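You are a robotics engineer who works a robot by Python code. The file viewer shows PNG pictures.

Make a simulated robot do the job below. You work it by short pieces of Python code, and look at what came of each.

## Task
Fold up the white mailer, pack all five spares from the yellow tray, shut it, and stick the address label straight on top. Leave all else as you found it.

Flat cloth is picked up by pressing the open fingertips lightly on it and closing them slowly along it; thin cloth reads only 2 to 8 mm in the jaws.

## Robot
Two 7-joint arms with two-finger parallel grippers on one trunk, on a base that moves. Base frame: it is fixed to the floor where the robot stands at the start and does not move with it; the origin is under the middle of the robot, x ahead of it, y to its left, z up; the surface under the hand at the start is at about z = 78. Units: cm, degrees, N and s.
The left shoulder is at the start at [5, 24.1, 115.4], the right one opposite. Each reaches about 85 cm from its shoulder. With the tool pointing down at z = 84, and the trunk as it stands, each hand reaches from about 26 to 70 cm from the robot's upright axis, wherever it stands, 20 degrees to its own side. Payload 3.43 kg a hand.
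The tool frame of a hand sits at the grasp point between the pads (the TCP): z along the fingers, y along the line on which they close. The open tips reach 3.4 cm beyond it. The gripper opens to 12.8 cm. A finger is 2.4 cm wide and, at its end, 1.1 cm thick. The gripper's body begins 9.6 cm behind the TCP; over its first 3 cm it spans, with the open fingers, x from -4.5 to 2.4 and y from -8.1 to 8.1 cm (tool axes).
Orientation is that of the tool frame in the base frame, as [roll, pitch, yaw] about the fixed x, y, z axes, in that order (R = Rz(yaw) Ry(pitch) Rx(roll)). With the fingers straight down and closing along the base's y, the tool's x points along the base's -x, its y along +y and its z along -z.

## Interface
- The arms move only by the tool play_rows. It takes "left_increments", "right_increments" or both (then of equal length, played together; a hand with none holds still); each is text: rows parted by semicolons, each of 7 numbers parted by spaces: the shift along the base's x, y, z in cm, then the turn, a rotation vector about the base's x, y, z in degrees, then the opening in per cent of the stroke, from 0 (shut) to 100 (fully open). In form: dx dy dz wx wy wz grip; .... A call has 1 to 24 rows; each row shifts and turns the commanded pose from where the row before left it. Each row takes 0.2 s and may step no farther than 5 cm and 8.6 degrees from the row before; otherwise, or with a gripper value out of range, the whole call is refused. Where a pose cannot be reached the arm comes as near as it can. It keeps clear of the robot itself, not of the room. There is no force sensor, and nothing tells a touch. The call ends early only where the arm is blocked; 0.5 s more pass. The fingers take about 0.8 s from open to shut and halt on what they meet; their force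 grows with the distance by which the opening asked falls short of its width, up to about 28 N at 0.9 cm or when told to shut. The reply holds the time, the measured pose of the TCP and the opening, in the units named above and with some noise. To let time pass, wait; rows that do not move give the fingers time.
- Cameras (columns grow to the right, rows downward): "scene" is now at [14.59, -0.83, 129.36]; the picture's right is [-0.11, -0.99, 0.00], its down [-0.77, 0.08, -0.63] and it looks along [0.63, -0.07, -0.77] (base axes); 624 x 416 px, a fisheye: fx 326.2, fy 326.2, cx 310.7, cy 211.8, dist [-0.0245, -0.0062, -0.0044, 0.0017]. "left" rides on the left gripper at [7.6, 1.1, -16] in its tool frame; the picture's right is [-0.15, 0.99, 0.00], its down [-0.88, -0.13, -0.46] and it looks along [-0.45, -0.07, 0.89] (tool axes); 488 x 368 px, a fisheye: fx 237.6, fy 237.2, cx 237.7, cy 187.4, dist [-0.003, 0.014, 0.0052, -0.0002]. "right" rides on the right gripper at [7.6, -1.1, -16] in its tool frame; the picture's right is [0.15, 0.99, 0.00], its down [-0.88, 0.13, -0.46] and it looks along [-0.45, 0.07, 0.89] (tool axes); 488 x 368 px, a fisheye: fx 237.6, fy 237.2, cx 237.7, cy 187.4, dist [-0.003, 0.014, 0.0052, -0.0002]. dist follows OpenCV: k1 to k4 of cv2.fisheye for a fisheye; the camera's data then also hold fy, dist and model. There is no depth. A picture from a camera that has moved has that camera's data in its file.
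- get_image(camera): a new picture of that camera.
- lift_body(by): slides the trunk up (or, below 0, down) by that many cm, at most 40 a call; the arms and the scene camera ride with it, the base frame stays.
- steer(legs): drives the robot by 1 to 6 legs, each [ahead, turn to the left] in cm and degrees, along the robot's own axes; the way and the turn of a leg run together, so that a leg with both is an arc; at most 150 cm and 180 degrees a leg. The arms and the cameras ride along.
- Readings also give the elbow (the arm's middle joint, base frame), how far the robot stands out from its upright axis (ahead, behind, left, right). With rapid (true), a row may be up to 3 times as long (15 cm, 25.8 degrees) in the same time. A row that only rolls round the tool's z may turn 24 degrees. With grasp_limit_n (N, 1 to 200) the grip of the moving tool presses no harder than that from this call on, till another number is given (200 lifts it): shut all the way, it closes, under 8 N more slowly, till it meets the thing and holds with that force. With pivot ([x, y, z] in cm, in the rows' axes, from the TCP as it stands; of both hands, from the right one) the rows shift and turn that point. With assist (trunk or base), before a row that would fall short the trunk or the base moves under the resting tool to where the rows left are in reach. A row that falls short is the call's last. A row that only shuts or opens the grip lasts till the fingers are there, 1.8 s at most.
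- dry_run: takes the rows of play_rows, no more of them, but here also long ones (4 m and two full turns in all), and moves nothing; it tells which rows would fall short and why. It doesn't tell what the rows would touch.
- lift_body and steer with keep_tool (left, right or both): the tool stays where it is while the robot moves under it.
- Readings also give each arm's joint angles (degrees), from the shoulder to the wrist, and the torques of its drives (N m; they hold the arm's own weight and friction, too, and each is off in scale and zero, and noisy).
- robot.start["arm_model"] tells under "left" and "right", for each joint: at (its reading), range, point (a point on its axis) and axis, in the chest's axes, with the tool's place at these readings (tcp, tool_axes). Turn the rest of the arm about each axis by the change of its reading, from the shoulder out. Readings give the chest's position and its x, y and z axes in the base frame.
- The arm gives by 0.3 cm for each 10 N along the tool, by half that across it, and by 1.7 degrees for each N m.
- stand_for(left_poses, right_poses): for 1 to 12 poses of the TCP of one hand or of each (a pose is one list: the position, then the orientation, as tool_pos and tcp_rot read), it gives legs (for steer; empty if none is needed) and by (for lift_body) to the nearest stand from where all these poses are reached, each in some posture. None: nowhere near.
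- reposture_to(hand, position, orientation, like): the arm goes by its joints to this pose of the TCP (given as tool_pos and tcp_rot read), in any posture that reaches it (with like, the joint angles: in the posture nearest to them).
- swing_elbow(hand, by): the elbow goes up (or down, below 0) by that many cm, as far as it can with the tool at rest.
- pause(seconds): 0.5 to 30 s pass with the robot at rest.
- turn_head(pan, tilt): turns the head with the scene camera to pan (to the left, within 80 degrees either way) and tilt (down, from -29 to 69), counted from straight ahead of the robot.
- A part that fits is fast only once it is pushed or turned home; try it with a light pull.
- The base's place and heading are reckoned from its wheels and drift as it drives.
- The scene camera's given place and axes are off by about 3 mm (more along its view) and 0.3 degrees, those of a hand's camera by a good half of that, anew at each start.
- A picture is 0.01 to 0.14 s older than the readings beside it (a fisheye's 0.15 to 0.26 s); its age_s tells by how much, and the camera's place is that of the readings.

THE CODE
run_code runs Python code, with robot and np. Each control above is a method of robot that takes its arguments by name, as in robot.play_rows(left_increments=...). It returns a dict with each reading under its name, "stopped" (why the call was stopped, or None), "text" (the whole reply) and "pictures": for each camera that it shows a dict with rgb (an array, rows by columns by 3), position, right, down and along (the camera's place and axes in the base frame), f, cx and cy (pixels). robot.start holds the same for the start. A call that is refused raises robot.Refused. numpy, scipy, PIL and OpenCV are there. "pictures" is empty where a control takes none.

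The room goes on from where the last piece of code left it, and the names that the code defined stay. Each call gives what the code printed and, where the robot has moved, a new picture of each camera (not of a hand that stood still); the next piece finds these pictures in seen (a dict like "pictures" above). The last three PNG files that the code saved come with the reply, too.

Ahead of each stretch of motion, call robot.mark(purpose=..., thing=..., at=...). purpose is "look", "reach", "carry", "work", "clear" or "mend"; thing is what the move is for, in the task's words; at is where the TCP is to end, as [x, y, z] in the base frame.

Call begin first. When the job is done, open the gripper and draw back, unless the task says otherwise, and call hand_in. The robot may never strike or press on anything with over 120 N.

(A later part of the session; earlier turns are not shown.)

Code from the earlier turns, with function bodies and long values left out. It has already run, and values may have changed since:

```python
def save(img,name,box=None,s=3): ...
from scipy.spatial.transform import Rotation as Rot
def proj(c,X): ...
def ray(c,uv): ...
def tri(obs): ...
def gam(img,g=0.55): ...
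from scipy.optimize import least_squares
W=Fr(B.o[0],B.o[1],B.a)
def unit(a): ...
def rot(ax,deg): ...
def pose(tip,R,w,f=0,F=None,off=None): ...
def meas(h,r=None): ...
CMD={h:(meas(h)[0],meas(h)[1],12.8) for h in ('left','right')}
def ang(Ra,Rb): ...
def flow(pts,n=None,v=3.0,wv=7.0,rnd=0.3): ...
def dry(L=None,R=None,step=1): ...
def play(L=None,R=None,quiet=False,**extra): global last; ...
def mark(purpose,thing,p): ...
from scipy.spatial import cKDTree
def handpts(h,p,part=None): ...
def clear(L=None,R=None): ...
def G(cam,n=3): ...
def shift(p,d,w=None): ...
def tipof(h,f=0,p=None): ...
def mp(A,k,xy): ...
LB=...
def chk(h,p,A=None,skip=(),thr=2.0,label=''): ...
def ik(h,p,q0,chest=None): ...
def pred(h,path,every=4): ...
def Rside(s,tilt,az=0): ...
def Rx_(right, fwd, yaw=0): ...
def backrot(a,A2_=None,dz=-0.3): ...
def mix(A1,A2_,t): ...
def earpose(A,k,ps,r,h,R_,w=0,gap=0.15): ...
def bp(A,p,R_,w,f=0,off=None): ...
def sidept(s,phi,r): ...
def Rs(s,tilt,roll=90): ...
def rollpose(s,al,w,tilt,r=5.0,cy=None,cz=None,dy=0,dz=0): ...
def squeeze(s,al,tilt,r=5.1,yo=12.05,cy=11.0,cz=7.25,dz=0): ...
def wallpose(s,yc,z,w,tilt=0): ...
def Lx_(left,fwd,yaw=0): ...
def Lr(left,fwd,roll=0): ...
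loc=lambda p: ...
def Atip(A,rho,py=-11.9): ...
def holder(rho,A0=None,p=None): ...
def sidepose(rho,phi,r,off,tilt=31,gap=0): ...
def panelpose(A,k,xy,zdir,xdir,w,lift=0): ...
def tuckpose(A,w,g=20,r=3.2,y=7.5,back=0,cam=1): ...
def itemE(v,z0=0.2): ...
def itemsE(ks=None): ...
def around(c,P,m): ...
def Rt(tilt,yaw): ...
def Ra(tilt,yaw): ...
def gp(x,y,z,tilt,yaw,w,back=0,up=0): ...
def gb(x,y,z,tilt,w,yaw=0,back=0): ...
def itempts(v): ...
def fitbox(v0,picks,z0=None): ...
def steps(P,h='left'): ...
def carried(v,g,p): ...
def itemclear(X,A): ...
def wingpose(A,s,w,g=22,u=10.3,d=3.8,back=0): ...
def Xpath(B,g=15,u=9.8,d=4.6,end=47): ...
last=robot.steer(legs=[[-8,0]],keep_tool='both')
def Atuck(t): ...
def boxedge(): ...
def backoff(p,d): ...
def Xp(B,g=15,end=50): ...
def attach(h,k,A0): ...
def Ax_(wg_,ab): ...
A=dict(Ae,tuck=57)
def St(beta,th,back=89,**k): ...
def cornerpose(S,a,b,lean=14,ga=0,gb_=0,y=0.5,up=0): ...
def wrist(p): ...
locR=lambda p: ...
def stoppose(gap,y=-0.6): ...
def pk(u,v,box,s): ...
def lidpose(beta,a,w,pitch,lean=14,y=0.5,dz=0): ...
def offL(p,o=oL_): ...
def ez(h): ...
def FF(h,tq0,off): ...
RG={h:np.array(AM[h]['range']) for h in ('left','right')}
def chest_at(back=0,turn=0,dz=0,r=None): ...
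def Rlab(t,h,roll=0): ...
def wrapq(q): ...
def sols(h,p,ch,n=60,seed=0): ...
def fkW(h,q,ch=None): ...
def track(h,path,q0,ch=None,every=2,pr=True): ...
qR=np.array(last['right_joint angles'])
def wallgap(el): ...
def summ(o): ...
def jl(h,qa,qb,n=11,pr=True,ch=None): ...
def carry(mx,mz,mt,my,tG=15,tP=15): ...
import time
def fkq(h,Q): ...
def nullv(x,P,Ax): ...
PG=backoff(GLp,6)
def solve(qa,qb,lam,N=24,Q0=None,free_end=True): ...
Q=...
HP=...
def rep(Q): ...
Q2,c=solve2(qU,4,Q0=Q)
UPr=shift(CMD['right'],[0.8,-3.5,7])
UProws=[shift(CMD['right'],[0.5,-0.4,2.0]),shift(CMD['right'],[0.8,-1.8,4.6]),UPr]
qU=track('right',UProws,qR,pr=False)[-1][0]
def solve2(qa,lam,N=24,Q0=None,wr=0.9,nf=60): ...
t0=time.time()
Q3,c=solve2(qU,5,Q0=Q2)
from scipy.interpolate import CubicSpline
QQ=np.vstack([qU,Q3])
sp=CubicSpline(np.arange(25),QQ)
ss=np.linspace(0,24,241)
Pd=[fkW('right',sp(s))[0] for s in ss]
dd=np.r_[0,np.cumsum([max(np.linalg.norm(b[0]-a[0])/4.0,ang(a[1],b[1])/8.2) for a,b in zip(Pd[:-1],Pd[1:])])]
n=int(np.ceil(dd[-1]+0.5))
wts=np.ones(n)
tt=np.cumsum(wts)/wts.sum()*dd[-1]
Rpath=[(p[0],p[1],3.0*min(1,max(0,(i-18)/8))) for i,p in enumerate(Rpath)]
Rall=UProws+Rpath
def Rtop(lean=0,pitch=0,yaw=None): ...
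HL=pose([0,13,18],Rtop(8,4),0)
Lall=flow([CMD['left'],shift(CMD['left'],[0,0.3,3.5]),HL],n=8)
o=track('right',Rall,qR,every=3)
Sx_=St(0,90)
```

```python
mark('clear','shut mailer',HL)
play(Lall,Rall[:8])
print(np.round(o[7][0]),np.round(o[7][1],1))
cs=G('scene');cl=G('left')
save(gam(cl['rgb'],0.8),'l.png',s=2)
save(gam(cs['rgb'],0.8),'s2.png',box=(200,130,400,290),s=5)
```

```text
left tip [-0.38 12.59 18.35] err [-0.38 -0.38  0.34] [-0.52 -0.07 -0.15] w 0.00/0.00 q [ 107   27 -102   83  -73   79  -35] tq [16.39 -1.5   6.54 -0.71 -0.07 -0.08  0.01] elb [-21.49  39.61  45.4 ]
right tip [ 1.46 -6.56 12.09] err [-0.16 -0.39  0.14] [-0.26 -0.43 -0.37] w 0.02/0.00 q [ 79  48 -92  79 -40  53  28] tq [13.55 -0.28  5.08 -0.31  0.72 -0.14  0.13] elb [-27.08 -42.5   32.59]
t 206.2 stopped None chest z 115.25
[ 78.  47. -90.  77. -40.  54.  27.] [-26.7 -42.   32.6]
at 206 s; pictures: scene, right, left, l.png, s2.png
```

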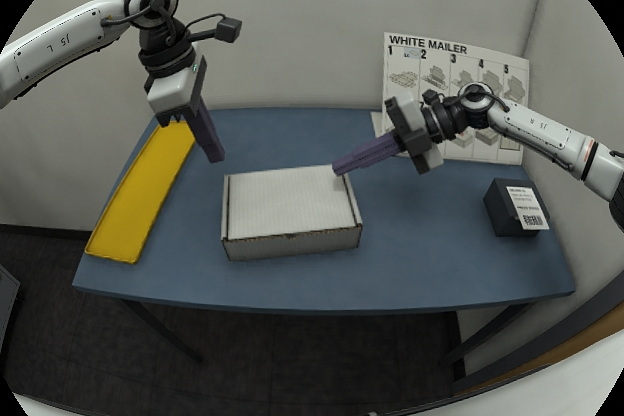

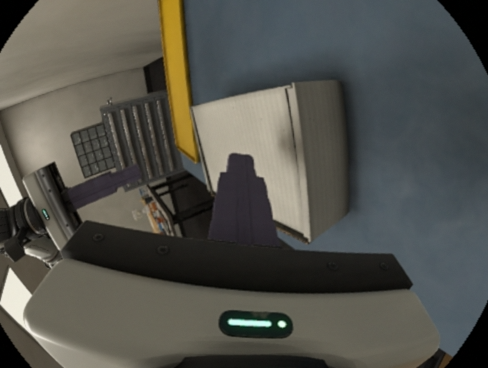

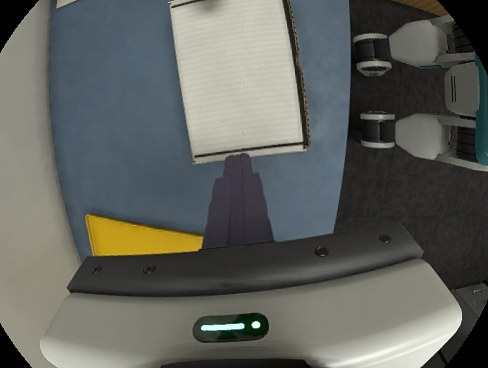

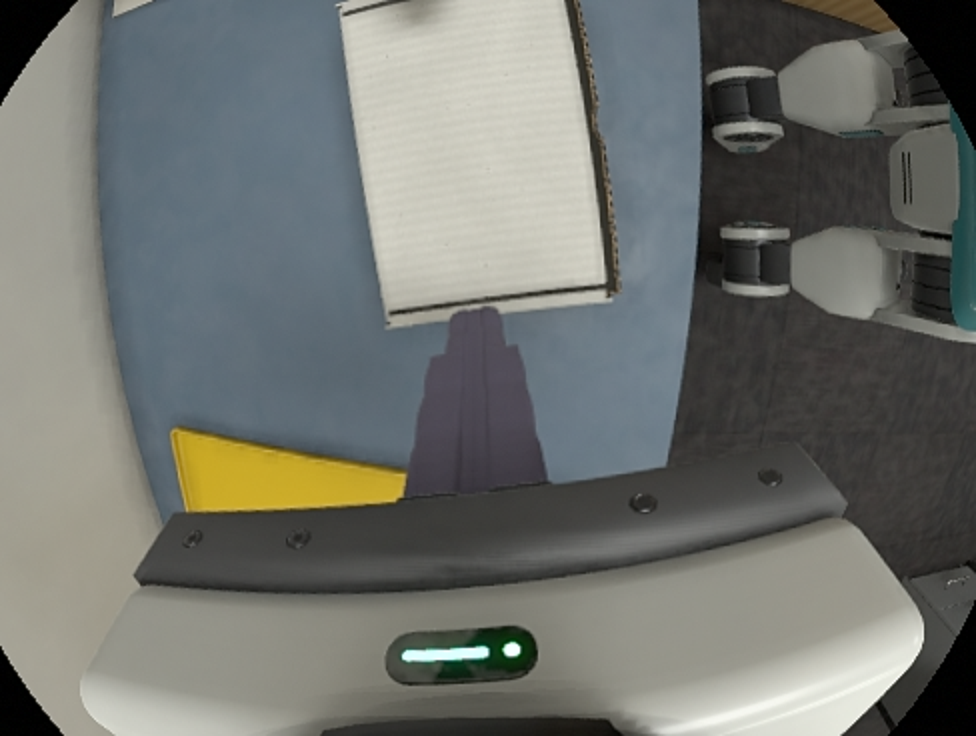

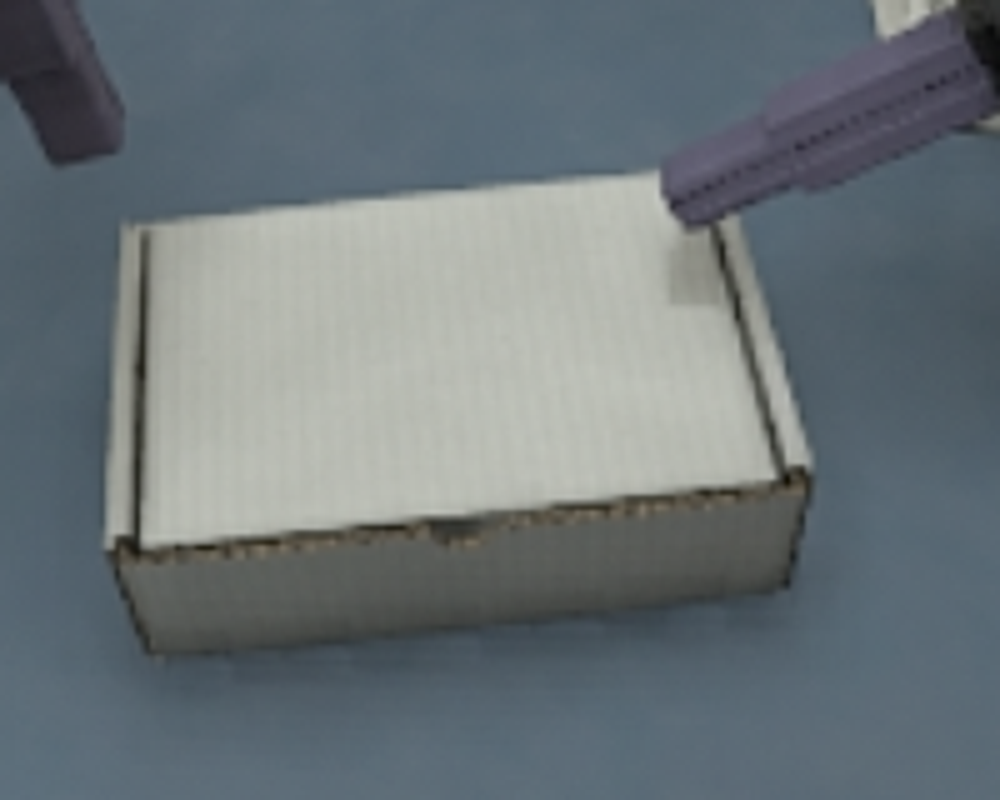

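```python
LP=np.array([LB[0]*(1-u)*(1-v)+LB[1]*u*(1-v)+LB[2]*u*v+LB[3]*(1-u)*v for u in np.linspace(0,1,12) for v in np.linspace(0,1,18)])
def dlab(p): return cKDTree(handpts('right',p)).query(W.w(LP))[0].min()
R2=[shift(p,np.array([-1.0,0,0.9])*min(1,max(0,(i-14)/8))) for i,p in enumerate(Rall[8:])]
print([round(dlab(p),1) for p in R2[-9:]])
o=track('right',R2,last['right_joint angles'],every=4)
mark('reach','address label',R2[-1])
play(None,R2[:14])
print(np.round(o[13][0]),np.round(o[13][1],1))
o_=track('right',R2[14:],last['right_joint angles'],every=3)
if np.abs(np.array(last['right_joint angles'])-o[13][0]).max()<8 and summ(o_)[0]>8 and summ(o_)[1]>6:
    play(None,R2[14:])
cs=G('scene');cr=G('right')
save(gam(cr['rgb'],0.8),'r.png',s=2)
```

```text
[np.float64(12.2), np.float64(11.1), np.float64(9.8), np.float64(9.7), np.float64(8.2), np.float64(5.8), np.float64(3.6), np.float64(4.4), np.float64(5.5)]
0 [ 75  49 -89  77 -34  53  26] elb [-27.5 -42.6  31.6] m 58 e 0.000 tip [ 2.2 -6.5 12.7]
4 [ 61  48 -75  74 -10  47  22] elb [-29.4 -42.6  26.8] m 68 e 0.000 tip [ 6.5 -6.6 18.1]
8 [ 44  48 -56  86  14  33  17] elb [-32.5 -42.4  22.1] m 58 e 0.000 tip [ 8.5 -7.3 26.7]
12 [ 16  46 -27 108  39  17   9] elb [-40.9 -42.4  16.4] m 36 e 0.000 tip [  5.3 -13.7  30.5]
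16 [-15  34   3 124  56   5  11] elb [-53.5 -38.3  12. ] m 20 e 0.000 tip [ -0.4 -24.   26.7]
20 [-34  18  25 131  68  -9  23] elb [-63.7 -31.1  11.9] m 13 e 0.000 tip [ -7.4 -34.8  19.3]
24 [-48  13  44 129  81 -23  43] elb [-70.  -29.   15.9] m 15 e 0.000 tip [-16.6 -44.8  10.8]
25 [-49  13  46 128  83 -25  46] elb [-70.6 -29.1  16.7] m 16 e 0.000 tip [-17.9 -46.    9.8]
left tip [-0.36 12.59 18.32] err [-0.36 -0.38  0.31] [-0.52 -0.07 -0.15] w 0.00/0.00 q [ 107   27 -102   83  -73   79  -35] tq [15.73 -0.83  6.92 -0.79  0.02 -0.01  0.  ] elb [-21.49  39.61  45.4 ]
right tip [  3.73 -16.43  30.35] err [-0.14 -0.24 -0.02] [-0.39  0.06  0.17] w 0.02/0.00 q [  7  46 -19 113  44  14   9] tq [8.36 5.84 3.7  5.48 0.04 1.3  0.2 ] elb [-44.29 -42.48  15.52]
t 210.1 stopped None chest z 115.44
[  8.  45. -19. 113.  44.  14.   9.] [-44.  -42.   15.1]
0 [ -1  42 -11 117  49  11   9] elb [-47.1 -41.2  13.9] m 27 e 0.000 tip [  2.5 -18.7  29.5]
3 [-21  30   8 126  59   2  13] elb [-56.5 -36.6  11.7] m 18 e 0.000 tip [ -2.  -26.7  25. ]
6 [-34  18  24 131  68  -9  23] elb [-63.7 -31.2  12.1] m 13 e 0.000 tip [ -7.4 -34.8  19.3]
9 [-44  13  39 130  77 -20  38] elb [-68.7 -29.   14.9] m 14 e 0.000 tip [-14.1 -42.5  13. ]
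11 [-50  13  45 128  83 -24  45] elb [-70.7 -29.1  16.8] m 16 e 0.000 tip [-17.9 -46.    9.8]
left tip [-0.37 12.6  18.31] err [-0.37 -0.37  0.3 ] [-0.52 -0.07 -0.05] w 0.00/0.00 q [ 107   27 -102   83  -73   79  -35] tq [16.09 -1.5   6.76 -0.9   0.   -0.05 -0.04] elb [-21.49  39.61  45.4 ]
right tip [-18.13 -46.21   9.85] err [-0.19 -0.27  0.04] [ 0.09 -0.11  0.28] w 3.02/3.00 q [-51  14  46 128  86 -23  44] tq [-3.35  4.86  2.66  5.76  0.39  0.89  0.18] elb [-70.99 -29.74  17.45]
t 213.1 stopped None chest z 115.37
at 213 s; pictures: scene, right, r.png
```

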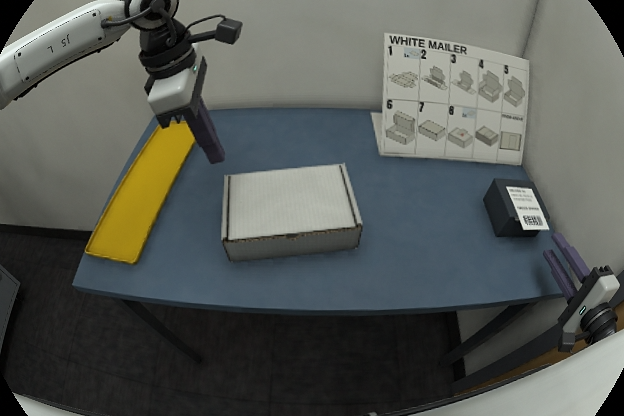

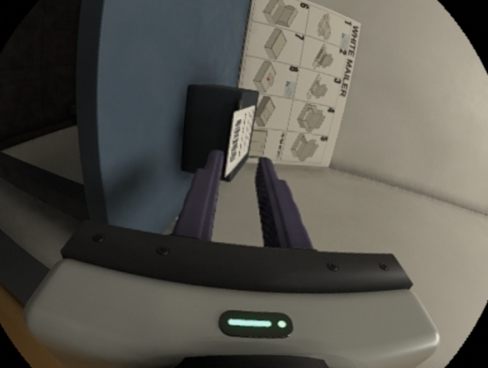

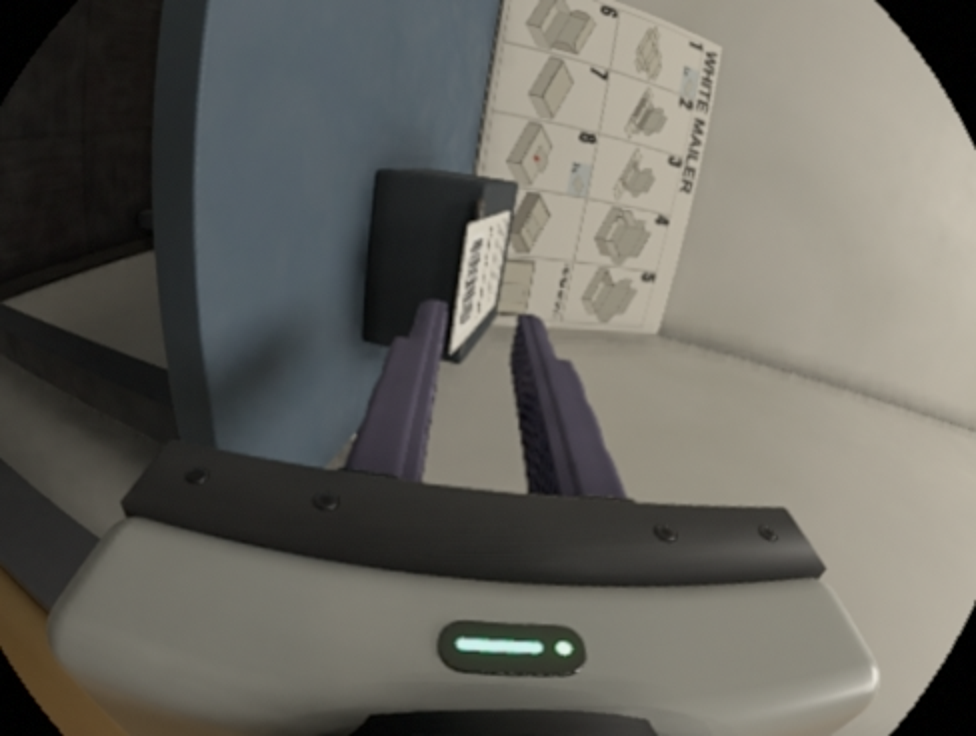

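```python
cs=G('scene',8);cr=G('right',8)
save(gam(cs['rgb'],0.75),'d.png',box=(480,170,570,260),s=11)
save(gam(cr['rgb'],0.6),'r.png',box=(175,75,285,195),s=9)
save(gam(cs['rgb'],1.0),'sh.png',box=(440,95,535,170),s=11)
print(W.l(cr['position']))
```

```text
[-36.04 -36.34  13.65]
at 213 s; pictures: d.png, r.png, sh.png
```

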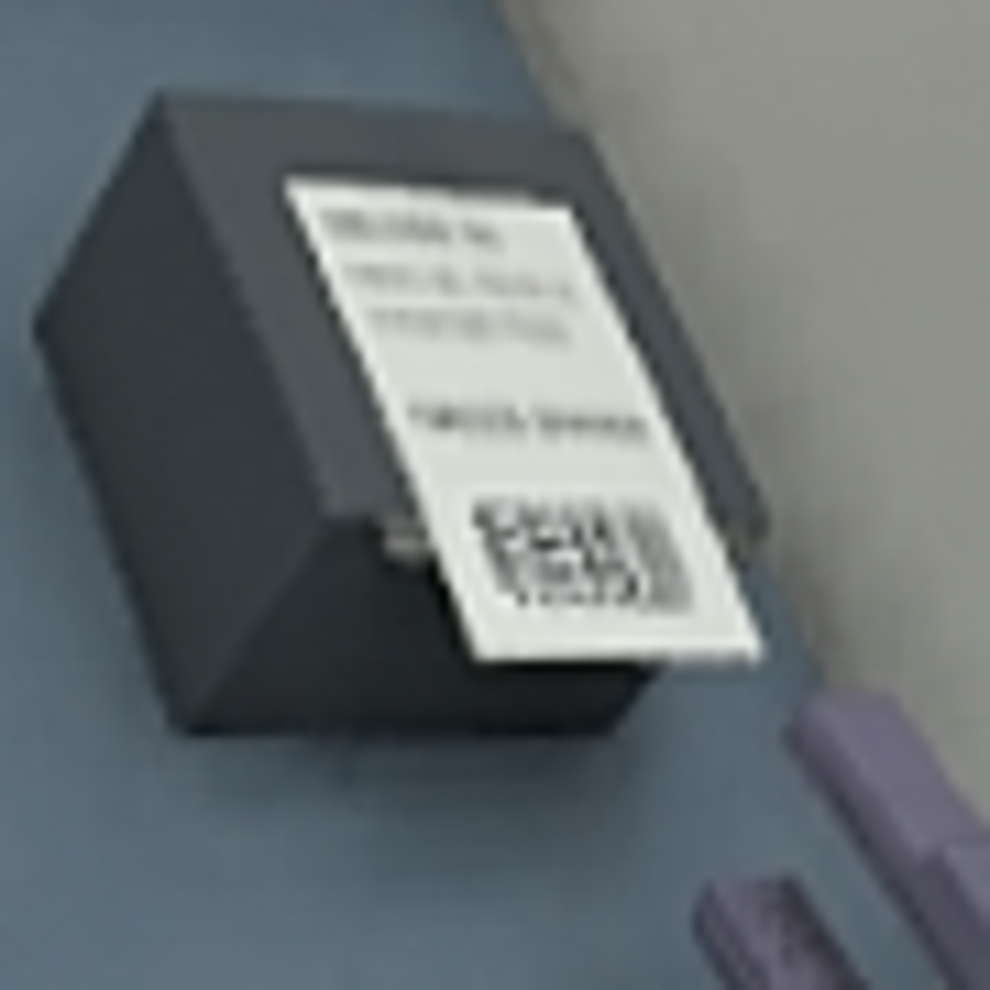

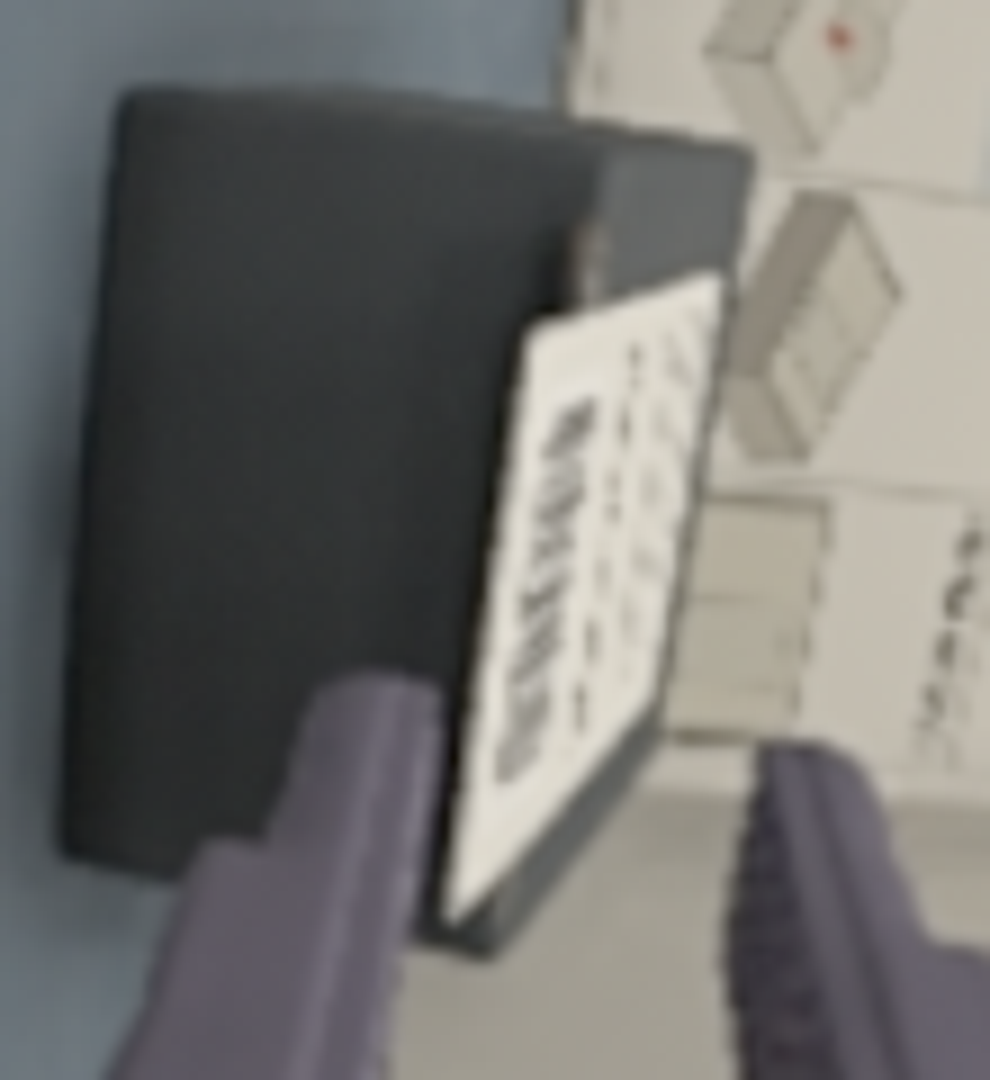

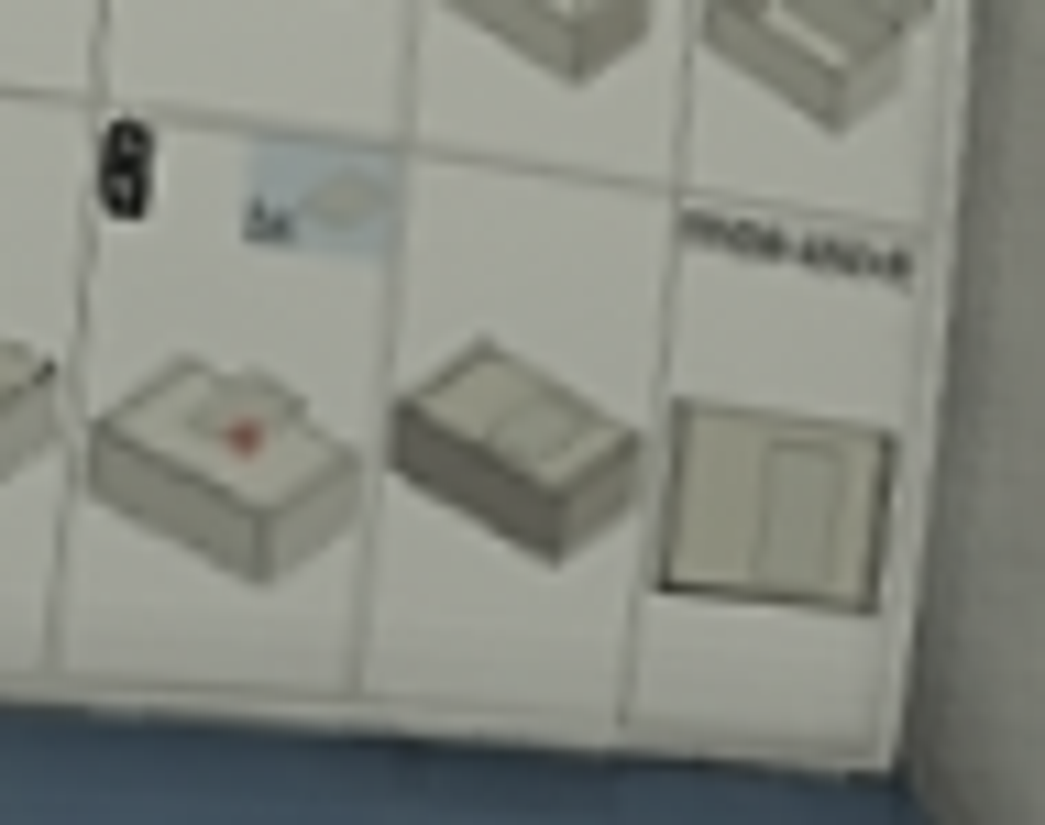

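```python
bs=(480,170);br=(175,75)
def tr2(a,b):
    r_=tri([(cs,pk(*a,bs,11)),(cr,pk(*b,br,9))]) 
    return r_
prs={'FL':((287,180),(723,272)),'FR':((568,207),(655,703)),'NR':((763,660),(445,925)),'NL':((478,660),(530,325)),
 'dTNL':((332,520),(600,150)),'dTFL':((160,92),(755,148)),'dTFR':((587,132),(668,725)),'dTNR':((768,540),(492,960)),'dBNL':((180,735),(118,92)),'dBNR':((610,735),(58,855)),'bar':((390,545),(590,228)),
 'lowtipL':((697,915),(440,683)),'uptipL':((790,735),(765,742))}
def tri2(c1,u1,c2,u2):
    d1=ray(c1,u1);d2=ray(c2,u2);o1=np.array(c1['position']);o2=np.array(c2['position'])
    s,t=np.linalg.lstsq(np.stack([d1,-d2],1),o2-o1,rcond=None)[0];a=o1+s*d1;b=o2+t*d2
    return W.l(a),W.l(b)
TRI={}
for k,(a,b) in prs.items():
    p1,p2=tri2(cs,pk(*a,bs,11),cr,pk(*b,br,9));TRI[k]=(p1,p2);print(k,np.round(p1,2),np.round(p2,2),'gap %.2f'%np.linalg.norm(p1-p2))
m=meas('right')
for f in (-1,1): print('finger',f,np.round(W.l(m[0]+m[1]@[1.2,f*m[2]/2,3.4]),2))
```

```text
FL [ -0.97 -44.75   7.23] [ -0.98 -44.88   7.36] gap 0.19
FR [ -2.18 -52.26   7.25] [ -2.25 -52.5    7.49] gap 0.34
NR [-13.5  -50.63   7.07] [-13.56 -50.82   7.25] gap 0.27
NL [-12.51 -43.     7.15] [-12.51 -43.12   7.26] gap 0.17
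dTNL [ -8.89 -41.5    6.84] [ -8.88 -41.61   6.95] gap 0.16
dTFL [  1.77 -43.02   6.99] [  1.77 -43.15   7.12] gap 0.19
dTFR [ -0.44 -53.9    7.58] [ -0.4  -53.77   7.45] gap 0.18
dTNR [-10.82 -52.71   7.04] [-10.9  -52.92   7.24] gap 0.31
dBNL [ -8.75 -41.62  -0.18] [ -8.73 -41.71  -0.09] gap 0.13
dBNR [-10.52 -53.12  -0.04] [-10.53 -53.2    0.05] gap 0.12
bar [ -9.74 -42.38   7.05] [ -9.74 -42.48   7.15] gap 0.14
lowtipL [-18.89 -44.33   8.1 ] [-18.98 -44.77   8.53] gap 0.62
uptipL [-17.5  -45.26  11.32] [-17.53 -45.34  11.4 ] gap 0.12
finger -1 [-18.37 -44.97   8.39]
finger 1 [-17.6  -45.07  11.31]
at 213 s; pictures: none, as the robot has not moved
```

```python
hL=-8.4;uL=np.array([np.cos(np.radians(hL)),np.sin(np.radians(hL)),0]);NE=np.array([-13.02,-46.88,7.18])
oRR=np.array([0.19,0.27,-0.04]);dep=1.75
def lp(d,dz,t,w): return pose(NE+uL*d+[0,0,dz]+oRR,Rlab(t,hL),w)
APP=flow([CMD['right'],lp(-1.5,0.35,11,2.4),lp(dep,0.02,10,1.6)],n=5)
GR=lp(dep,0.02,10,0)
PEEL=[lp(dep+0.28*z,z,t,0) for z,t in [(0.5,14),(1.3,19),(2.3,24),(3.5,28),(4.8,31),(6.2,32),(7.8,31),(9.2,30)]]
Bc=mp(St(0,90),'lid',(22.27,-2.0));print('label centre on lid',Bc)
uB=np.array([np.cos(np.radians(A['yaw'])),np.sin(np.radians(A['yaw'])),0])
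def pl(dx,dz,t,w=0): return pose(Bc+uB*(-5.78+dep+dx)+[0,0,dz]+oRR,Rlab(t,A['yaw']),w)
for mz,mt,mx in [(19,30,-3),(19,30,1),(18,25,1),(21,30,-1)]:
    CAR=flow([PEEL[-1],pose([(mx-8.7)/2,-35,mz],Rlab(mt,-6),0),pose([mx,-15,mz],Rlab(mt,-1),0),pl(0,8,22)],n=14)
    o=track('right',APP+PEEL+CAR+[pl(0,5,20),pl(0,1.5,15)],last['right_joint angles'],pr=False)
    print((mz,mt,mx),np.round(o[4][0]),np.round(o[12][0]),np.round(o[12][1]),'end',np.round(o[-1][0]),np.round(o[-1][1]),'m %.0f wall %.1f maxy %.0f dq %.0f e %.2f'%summ(o))
for p in APP[-2:]: chk('right',p,thr=4)
steps(APP,'right')
```

```text
label centre on lid [ 0.49 -0.04  7.28]
(19, 30, -3) [-37.  17.  35. 116.  81. -17.  41.] [-21.  33.  45. 130.  48. -66.  91.] [-56. -39.  13.] end [ 10.  14. -58. 117. -49. -70. 152.] [-43. -26.   7.] m -2 wall 8.9 maxy -23 dq 18 e 0.00
(19, 30, 1) [-37.  17.  35. 116.  81. -17.  41.] [-21.  33.  45. 130.  48. -66.  91.] [-56. -39.  13.] end [ 10.  14. -59. 117. -49. -71. 152.] [-43. -26.   7.] m 4 wall 8.8 maxy -23 dq 18 e 0.00
(18, 25, 1) [-37.  17.  35. 116.  81. -17.  41.] [-21.  33.  45. 130.  48. -66.  91.] [-56. -39.  13.] end [ -1.   6. -48. 117. -53. -60. 142.] [-48. -22.   6.] m 3 wall 8.9 maxy -18 dq 18 e 0.00
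(21, 30, -1) [-37.  17.  35. 116.  81. -17.  41.] [-21.  33.  45. 130.  48. -66.  91.] [-56. -39.  13.] end [ 15.  17. -64. 117. -46. -75. 156.] [-40. -28.   8.] m 0 wall 7.8 maxy -25 dq 18 e 0.00
 f: disp 0.1 | b: table 2.8
 f: disp 0.1 | b: table 2.6
5 rows; max step 1.9 cm 1.8 deg
at 213 s; pictures: none, as the robot has not moved
```

```python
mark('reach','address label',APP[-1])
play(None,APP)
cs=G('scene',4);cr=G('right',4)
save(gam(cs['rgb'],0.75),'d.png',box=(480,170,570,260),s=11)
save(gam(cr['rgb'],0.6),'r.png',box=(160,60,310,220),s=6)
t=tipof('right');print('depth',(t-NE)@uL,'lateral',np.cross(uL,t-NE)[2],'dz',t[2]-NE[2])
```

```text
left tip [-0.37 12.59 18.32] err [-0.37 -0.37  0.31] [-0.52 -0.07 -0.15] w 0.00/0.00 q [ 107   27 -102   83  -73   79  -35] tq [15.63 -0.67  6.45 -0.91  0.02 -0.06 -0.1 ] elb [-21.49  39.61  45.4 ]
right tip [-11.3  -47.1    7.05] err [-0.2  -0.23 -0.11] [-0.3   0.04  0.08] w 2.08/1.60 q [-37  17  36 116  83 -18  38] tq [-0.42  5.87  2.4   6.33  0.39  0.9   0.22] elb [-65.17 -31.06  12.82]
t 214.8 stopped None chest z 115.37
depth 1.7362264849797304 lateral 0.03521836596341471 dz -0.13039571095830205
at 215 s; pictures: scene, right, d.png, r.png
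```

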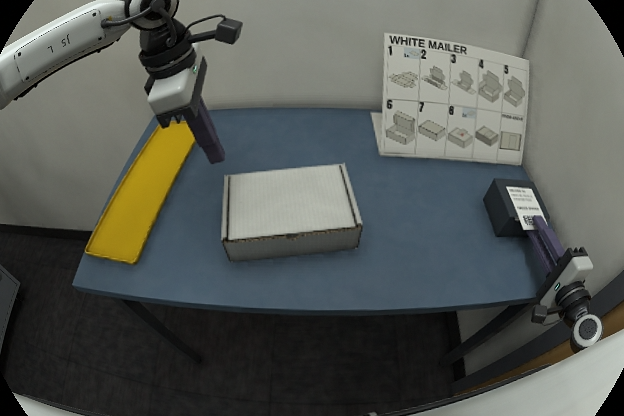

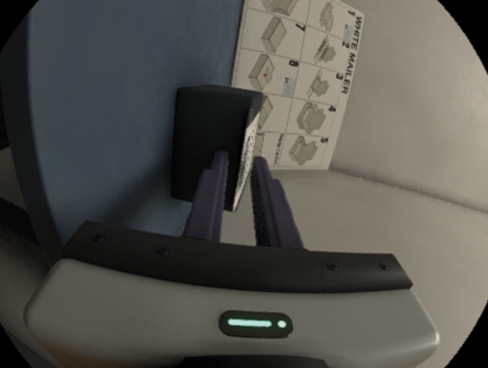

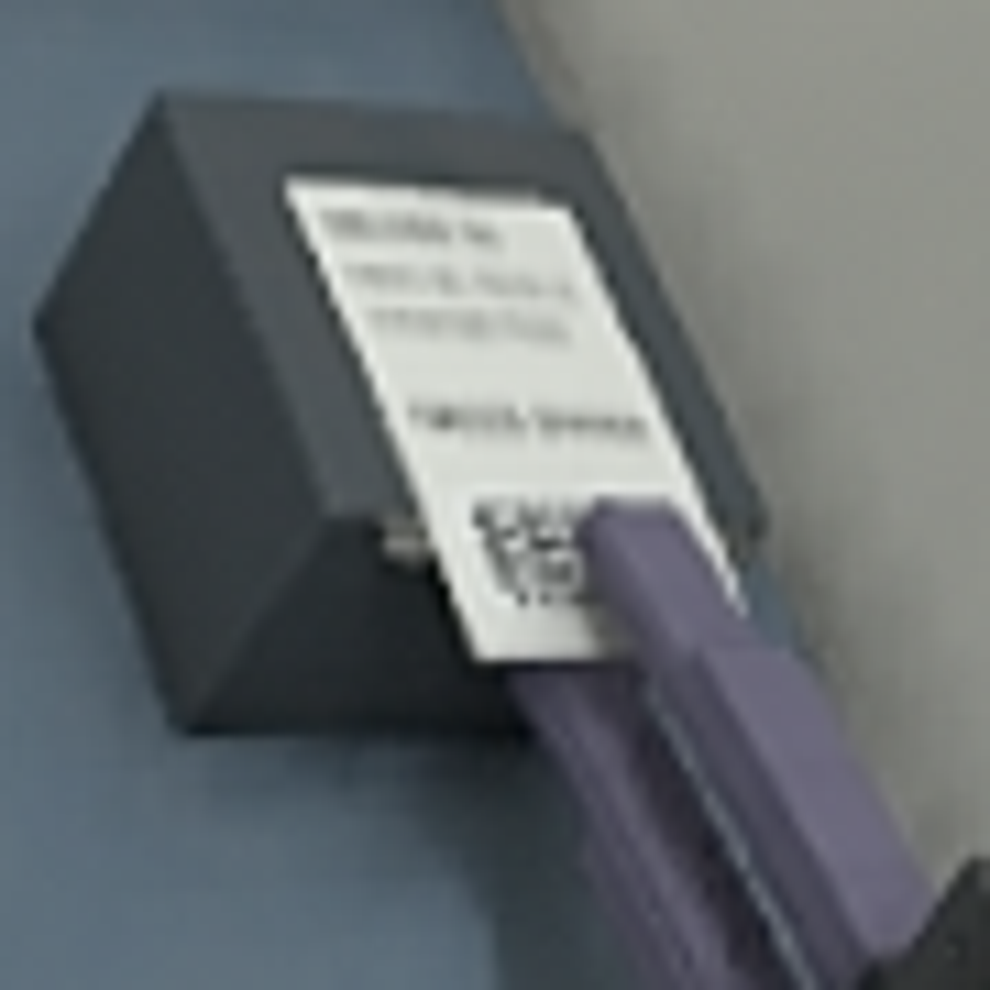

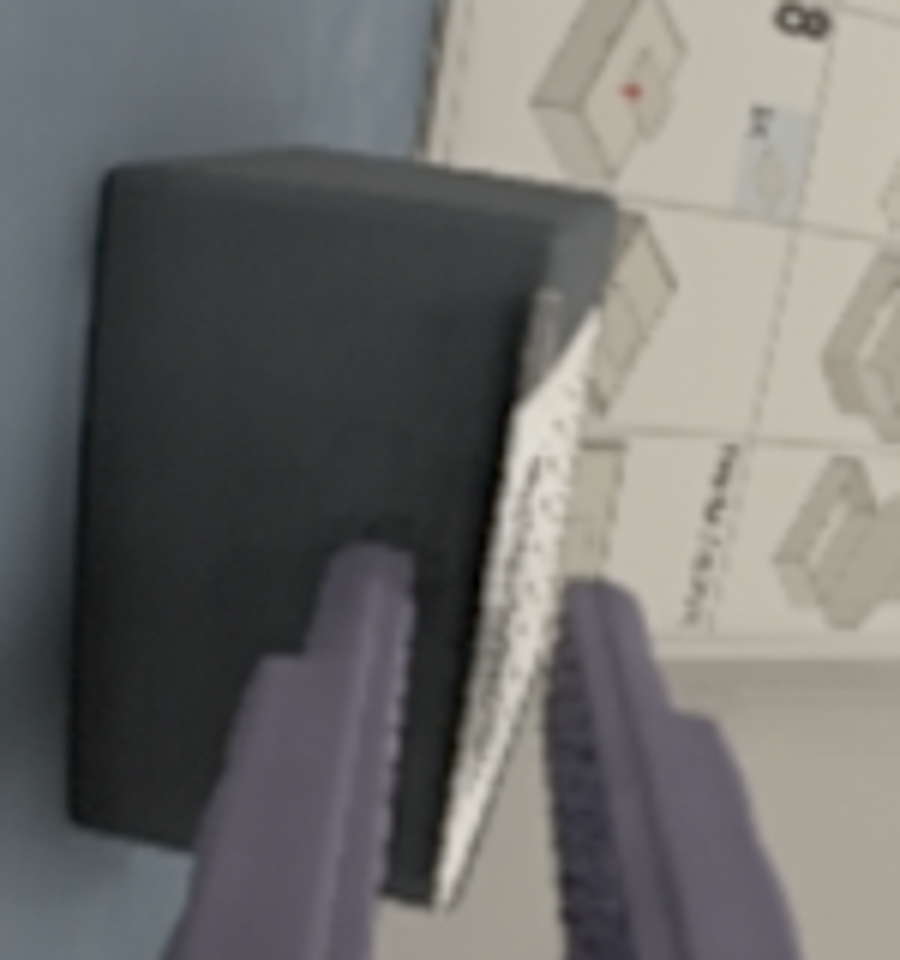

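```python
GR=lp(dep,0.2,10,0)
mark('reach','address label',GR)
play(None,[GR,GR,GR,GR])
tqg=np.array(last['right_joint torques'])
cg=G('right',3)
mark('work','address label',PEEL[-1])
play(None,[shift(p,[0,0,0.15]) for p in PEEL[:4]])
print('F',FF('right',tqg,[0,0,3.4]))
cs=G('scene',4);cr=G('right',4)
save(gam(cs['rgb'],0.75),'d.png',box=(480,160,580,260),s=10)
save(gam(cr['rgb'],0.6),'r.png',box=(160,60,340,240),s=5)
save(gam(cg['rgb'],0.6),'r0.png',box=(160,60,340,240),s=5)
```

```text
left tip [-0.4  12.61 18.33] err [-0.41 -0.36  0.32] [-0.52 -0.07 -0.15] w 0.00/0.00 q [ 107   27 -102   83  -73   79  -35] tq [15.72 -0.82  6.77 -1.19  0.04 -0.01 -0.03] elb [-21.49  39.61  45.4 ]
right tip [-11.19 -46.92   7.7 ] err [-0.11 -0.07  0.31] [-0.13 -0.89  0.18] w 0.01/0.00 q [-37  17  36 116  84 -17  38] tq [-2.46  4.99  1.26  4.11  0.07 -0.39  0.09] elb [-65.17 -31.06  12.82]
t 215.7 stopped None chest z 115.38
left tip [-0.37 12.59 18.32] err [-0.37 -0.38  0.31] [-0.52 -0.07 -0.15] w 0.00/0.00 q [ 107   27 -102   83  -73   79  -35] tq [15.74 -0.79  6.72 -1.    0.02 -0.05 -0.05] elb [-21.49  39.61  45.4 ]
right tip [-10.18 -47.17  10.74] err [-0.06 -0.17 -0.06] [-0.23 -0.17  0.38] w 0.02/0.00 q [-29  26  43 127  49 -52  82] tq [0.92 7.95 2.29 5.44 0.28 1.39 0.16] elb [-60.6  -35.4   12.57]
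t 217.0 stopped None chest z 115.39
F [ 8.4 -1.4  3.2]
at 217 s; pictures: scene, right, d.png, r.png, r0.png
```

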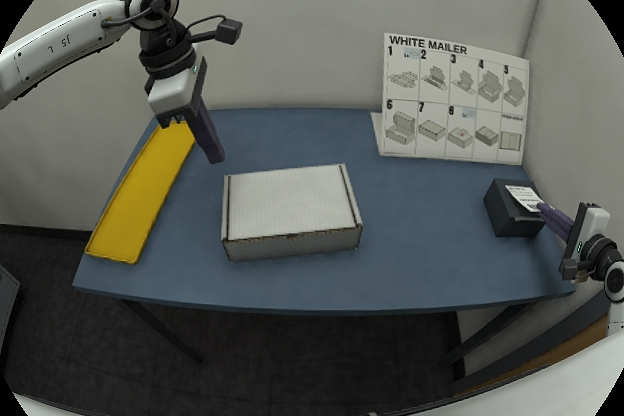

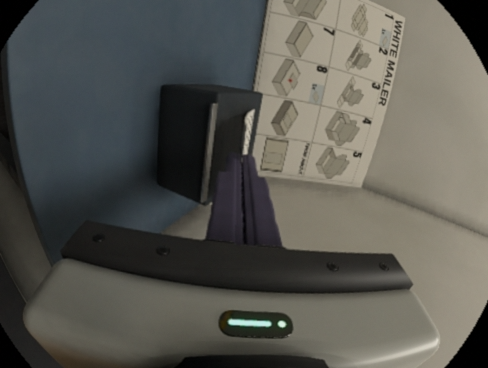

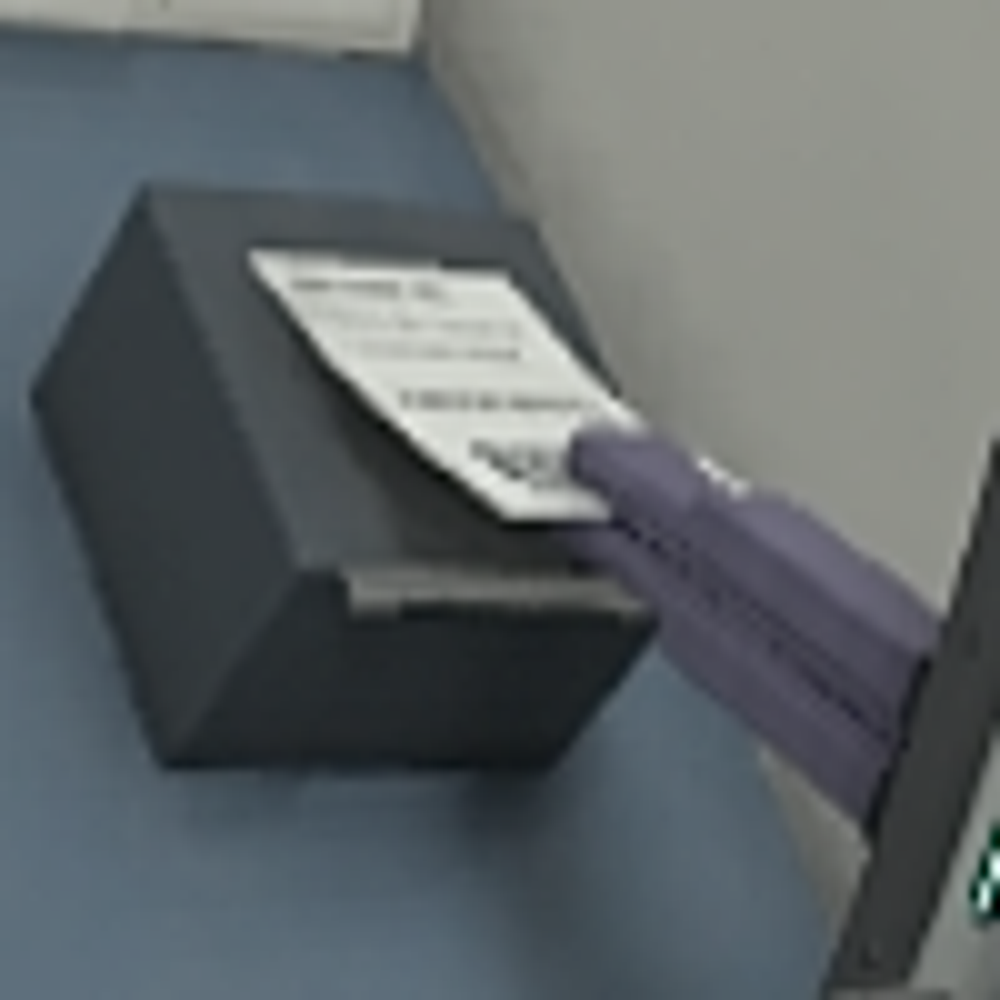

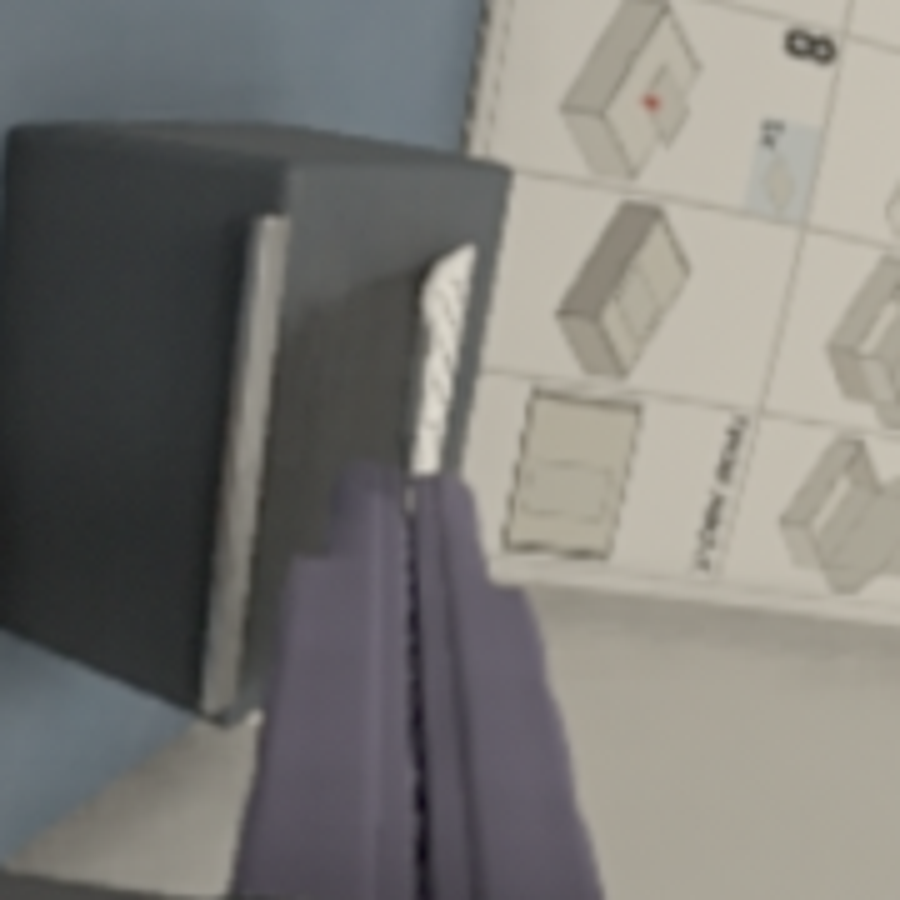

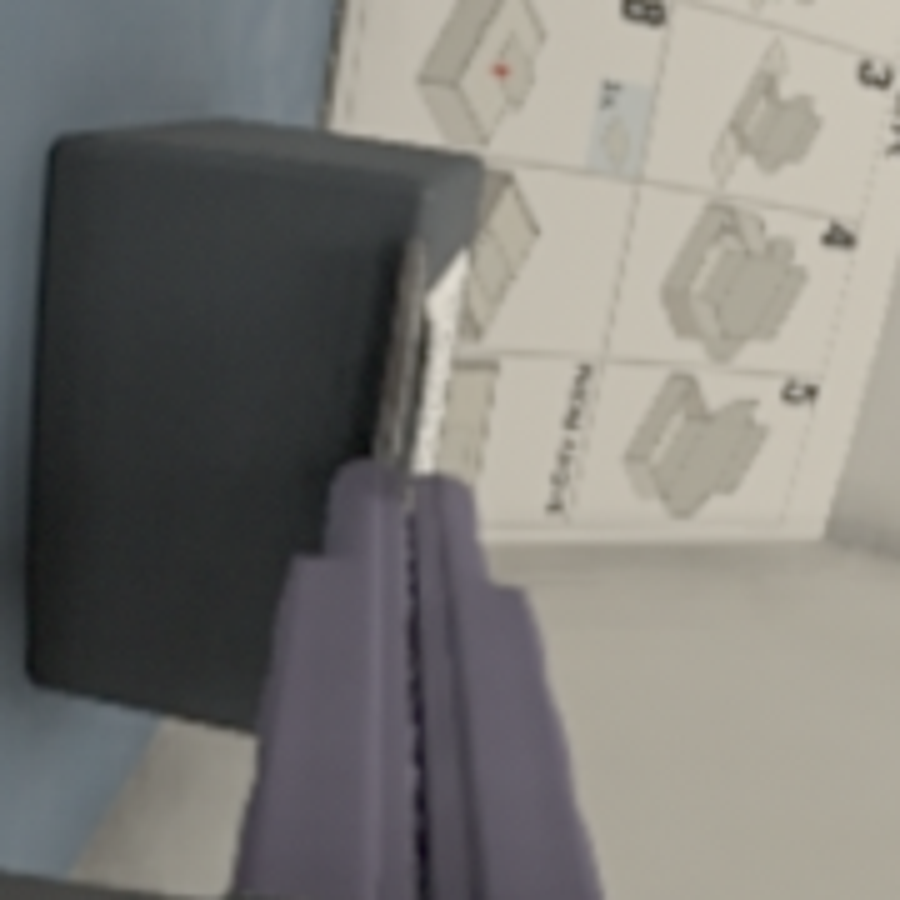

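```python
qc=np.array(last['right_joint angles']);res=[]
HOVR=pl(0,6.5,18)
def mkcar(mx,mz,mt,x1,t1):
    return flow([CMD['right'],lp(dep+1.6,7.0,t1,0),pose([x1,-38,mz-1],Rlab((t1+mt)/2,-7),0),pose([mx,-20,mz],Rlab(mt,-3),0),pose([(mx-3.4)/2,-7,mz-1.5],Rlab((mt+18)/2,0),0),HOVR],n=20)
import itertools
for mx,mz,mt,x1,t1 in itertools.product((1,4),(16.5,18.5),(22,27,32),(-2,1),(26,)):
    CAR=mkcar(mx,mz,mt,x1,t1)
    o=track('right',CAR+[pl(0,4,17),pl(0,1.5,15)],qc,pr=False)
    far=np.array([W.l(p[0]+p[1]@[0,0,13.3]) for p in CAR[3:]])
    print((mx,mz,mt,x1),'end',np.round(o[-1][0]).astype(int),np.round(o[-1][1]),'m %.0f wall %.1f maxy %.0f dq %.0f e %.2f'%summ(o),'far z %.1f x %.1f'%(far[:,2].min(),far[:,0].max()))
```

```text
(1, 16.5, 22, -2) end [-12  -7 -37 117 -55 -46 130] [-54. -16.   7.] m 8 wall 11.4 maxy -14 dq 7 e 0.00 far z 10.7 x 9.8
(1, 16.5, 22, 1) end [-12  -6 -38 117 -55 -47 131] [-54. -16.   7.] m 9 wall 11.4 maxy -14 dq 7 e 0.00 far z 10.7 x 10.1
(1, 16.5, 27, -2) end [ -6   1 -44 117 -54 -54 138] [-50. -20.   6.] m 8 wall 11.3 maxy -18 dq 7 e 0.00 far z 10.5 x 9.5
(1, 16.5, 27, 1) end [ -5   2 -44 117 -54 -55 138] [-50. -20.   6.] m 9 wall 11.3 maxy -18 dq 7 e 0.00 far z 10.5 x 9.8
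(1, 16.5, 32, -2) end [  1   7 -50 117 -52 -62 144] [-47. -23.   6.] m 9 wall 11.2 maxy -21 dq 7 e 0.00 far z 10.3 x 9.1
(1, 16.5, 32, 1) end [  1   7 -50 117 -52 -62 144] [-47. -23.   6.] m 10 wall 10.9 maxy -21 dq 7 e 0.00 far z 10.3 x 9.5
(1, 18.5, 22, -2) end [ -7   0 -42 117 -54 -52 136] [-51. -19.   6.] m 6 wall 11.4 maxy -17 dq 7 e 0.00 far z 10.7 x 9.8
(1, 18.5, 22, 1) end [ -7   0 -42 117 -54 -53 137] [-51. -19.   6.] m 7 wall 11.3 maxy -17 dq 7 e 0.00 far z 10.7 x 10.1
(1, 18.5, 27, -2) end [  0   6 -49 117 -52 -60 143] [-48. -23.   6.] m 7 wall 11.2 maxy -20 dq 7 e 0.00 far z 10.7 x 9.5
(1, 18.5, 27, 1) end [  0   6 -49 117 -52 -61 143] [-48. -23.   6.] m 8 wall 10.9 maxy -21 dq 7 e 0.00 far z 10.7 x 9.8
(1, 18.5, 32, -2) end [  6  11 -55 117 -50 -67 149] [-45. -25.   7.] m 8 wall 10.4 maxy -23 dq 7 e 0.00 far z 10.7 x 9.1
(1, 18.5, 32, 1) end [  6  11 -54 117 -50 -67 149] [-45. -25.   7.] m 9 wall 10.2 maxy -23 dq 7 e 0.00 far z 10.7 x 9.5
(4, 16.5, 22, -2) end [-12  -6 -38 117 -55 -47 131] [-53. -16.   7.] m 11 wall 11.5 maxy -14 dq 7 e 0.00 far z 10.7 x 12.6
(4, 16.5, 22, 1) end [-11  -5 -38 117 -55 -47 131] [-53. -17.   7.] m 14 wall 11.4 maxy -15 dq 7 e 0.00 far z 10.7 x 12.7
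(4, 16.5, 27, -2) end [ -5   2 -44 117 -54 -55 138] [-50. -20.   6.] m 11 wall 11.4 maxy -18 dq 7 e 0.00 far z 10.6 x 12.2
(4, 16.5, 27, 1) end [ -5   2 -44 117 -54 -55 139] [-50. -20.   6.] m 14 wall 11.3 maxy -18 dq 7 e 0.00 far z 10.5 x 12.4
(4, 16.5, 32, -2) end [  1   7 -50 117 -52 -62 144] [-47. -23.   6.] m 11 wall 11.2 maxy -21 dq 7 e 0.00 far z 10.3 x 11.8
(4, 16.5, 32, 1) end [  1   7 -50 117 -52 -62 144] [-47. -23.   6.] m 14 wall 10.9 maxy -21 dq 7 e 0.00 far z 10.3 x 12.0
(4, 18.5, 22, -2) end [ -7   0 -42 117 -54 -53 137] [-51. -19.   6.] m 9 wall 11.4 maxy -17 dq 7 e 0.00 far z 10.7 x 12.6
(4, 18.5, 22, 1) end [ -6   1 -43 117 -54 -53 137] [-51. -20.   6.] m 12 wall 11.3 maxy -17 dq 7 e 0.00 far z 10.7 x 12.7
(4, 18.5, 27, -2) end [  0   6 -49 117 -52 -61 143] [-48. -23.   6.] m 10 wall 11.2 maxy -21 dq 7 e 0.00 far z 10.7 x 12.2
(4, 18.5, 27, 1) end [  0   7 -49 117 -52 -61 143] [-48. -23.   6.] m 13 wall 10.9 maxy -21 dq 7 e 0.00 far z 10.7 x 12.4
(4, 18.5, 32, -2) end [  6  11 -54 117 -50 -67 149] [-45. -25.   7.] m 10 wall 10.4 maxy -23 dq 7 e 0.00 far z 10.7 x 11.9
(4, 18.5, 32, 1) end [  5  11 -54 117 -50 -66 148] [-45. -25.   7.] m 13 wall 10.2 maxy -23 dq 7 e 0.00 far z 10.7 x 12.0
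at 217 s; pictures: none, as the robot has not moved
```

```python
CAR=mkcar(2.5,19,30,0,26)
steps(CAR,'right');dry(None,CAR)
mark('carry','address label',HOVR)
play(None,CAR[:10])
cs=G('scene',4);cr=G('right',4)
save(gam(cr['rgb'],0.7),'r.png',box=(130,20,340,240),s=4)
u=proj(cs,CMD['right'][0]).astype(int)
save(gam(cs['rgb'],0.8),'d.png',box=(u[0]-70,u[1]-70,u[0]+50,u[1]+50),s=8);print(u)
```

```text
20 rows; max step 3.0 cm 2.2 deg
every row is in reach
left tip [-0.36 12.58 18.32] err [-0.36 -0.39  0.31] [-0.52 -0.07 -0.15] w 0.00/0.00 q [ 107   27 -102   83  -73   79  -35] tq [15.55 -0.31  6.49 -1.    0.04 -0.03 -0.05] elb [-21.49  39.61  45.4 ]
right tip [  1.65 -26.71  18.69] err [ 0.02 -0.36  0.02] [ 0.09 -0.4   0.29] w 0.02/0.00 q [ 12  27  -2 134  12 -83 113] tq [ 7.59  4.87  1.98  4.48 -0.17  1.28  0.14] elb [-41.   -34.74  10.61]
t 220.0 stopped None chest z 115.34
[454 139]
at 220 s; pictures: scene, right, r.png, d.png
```

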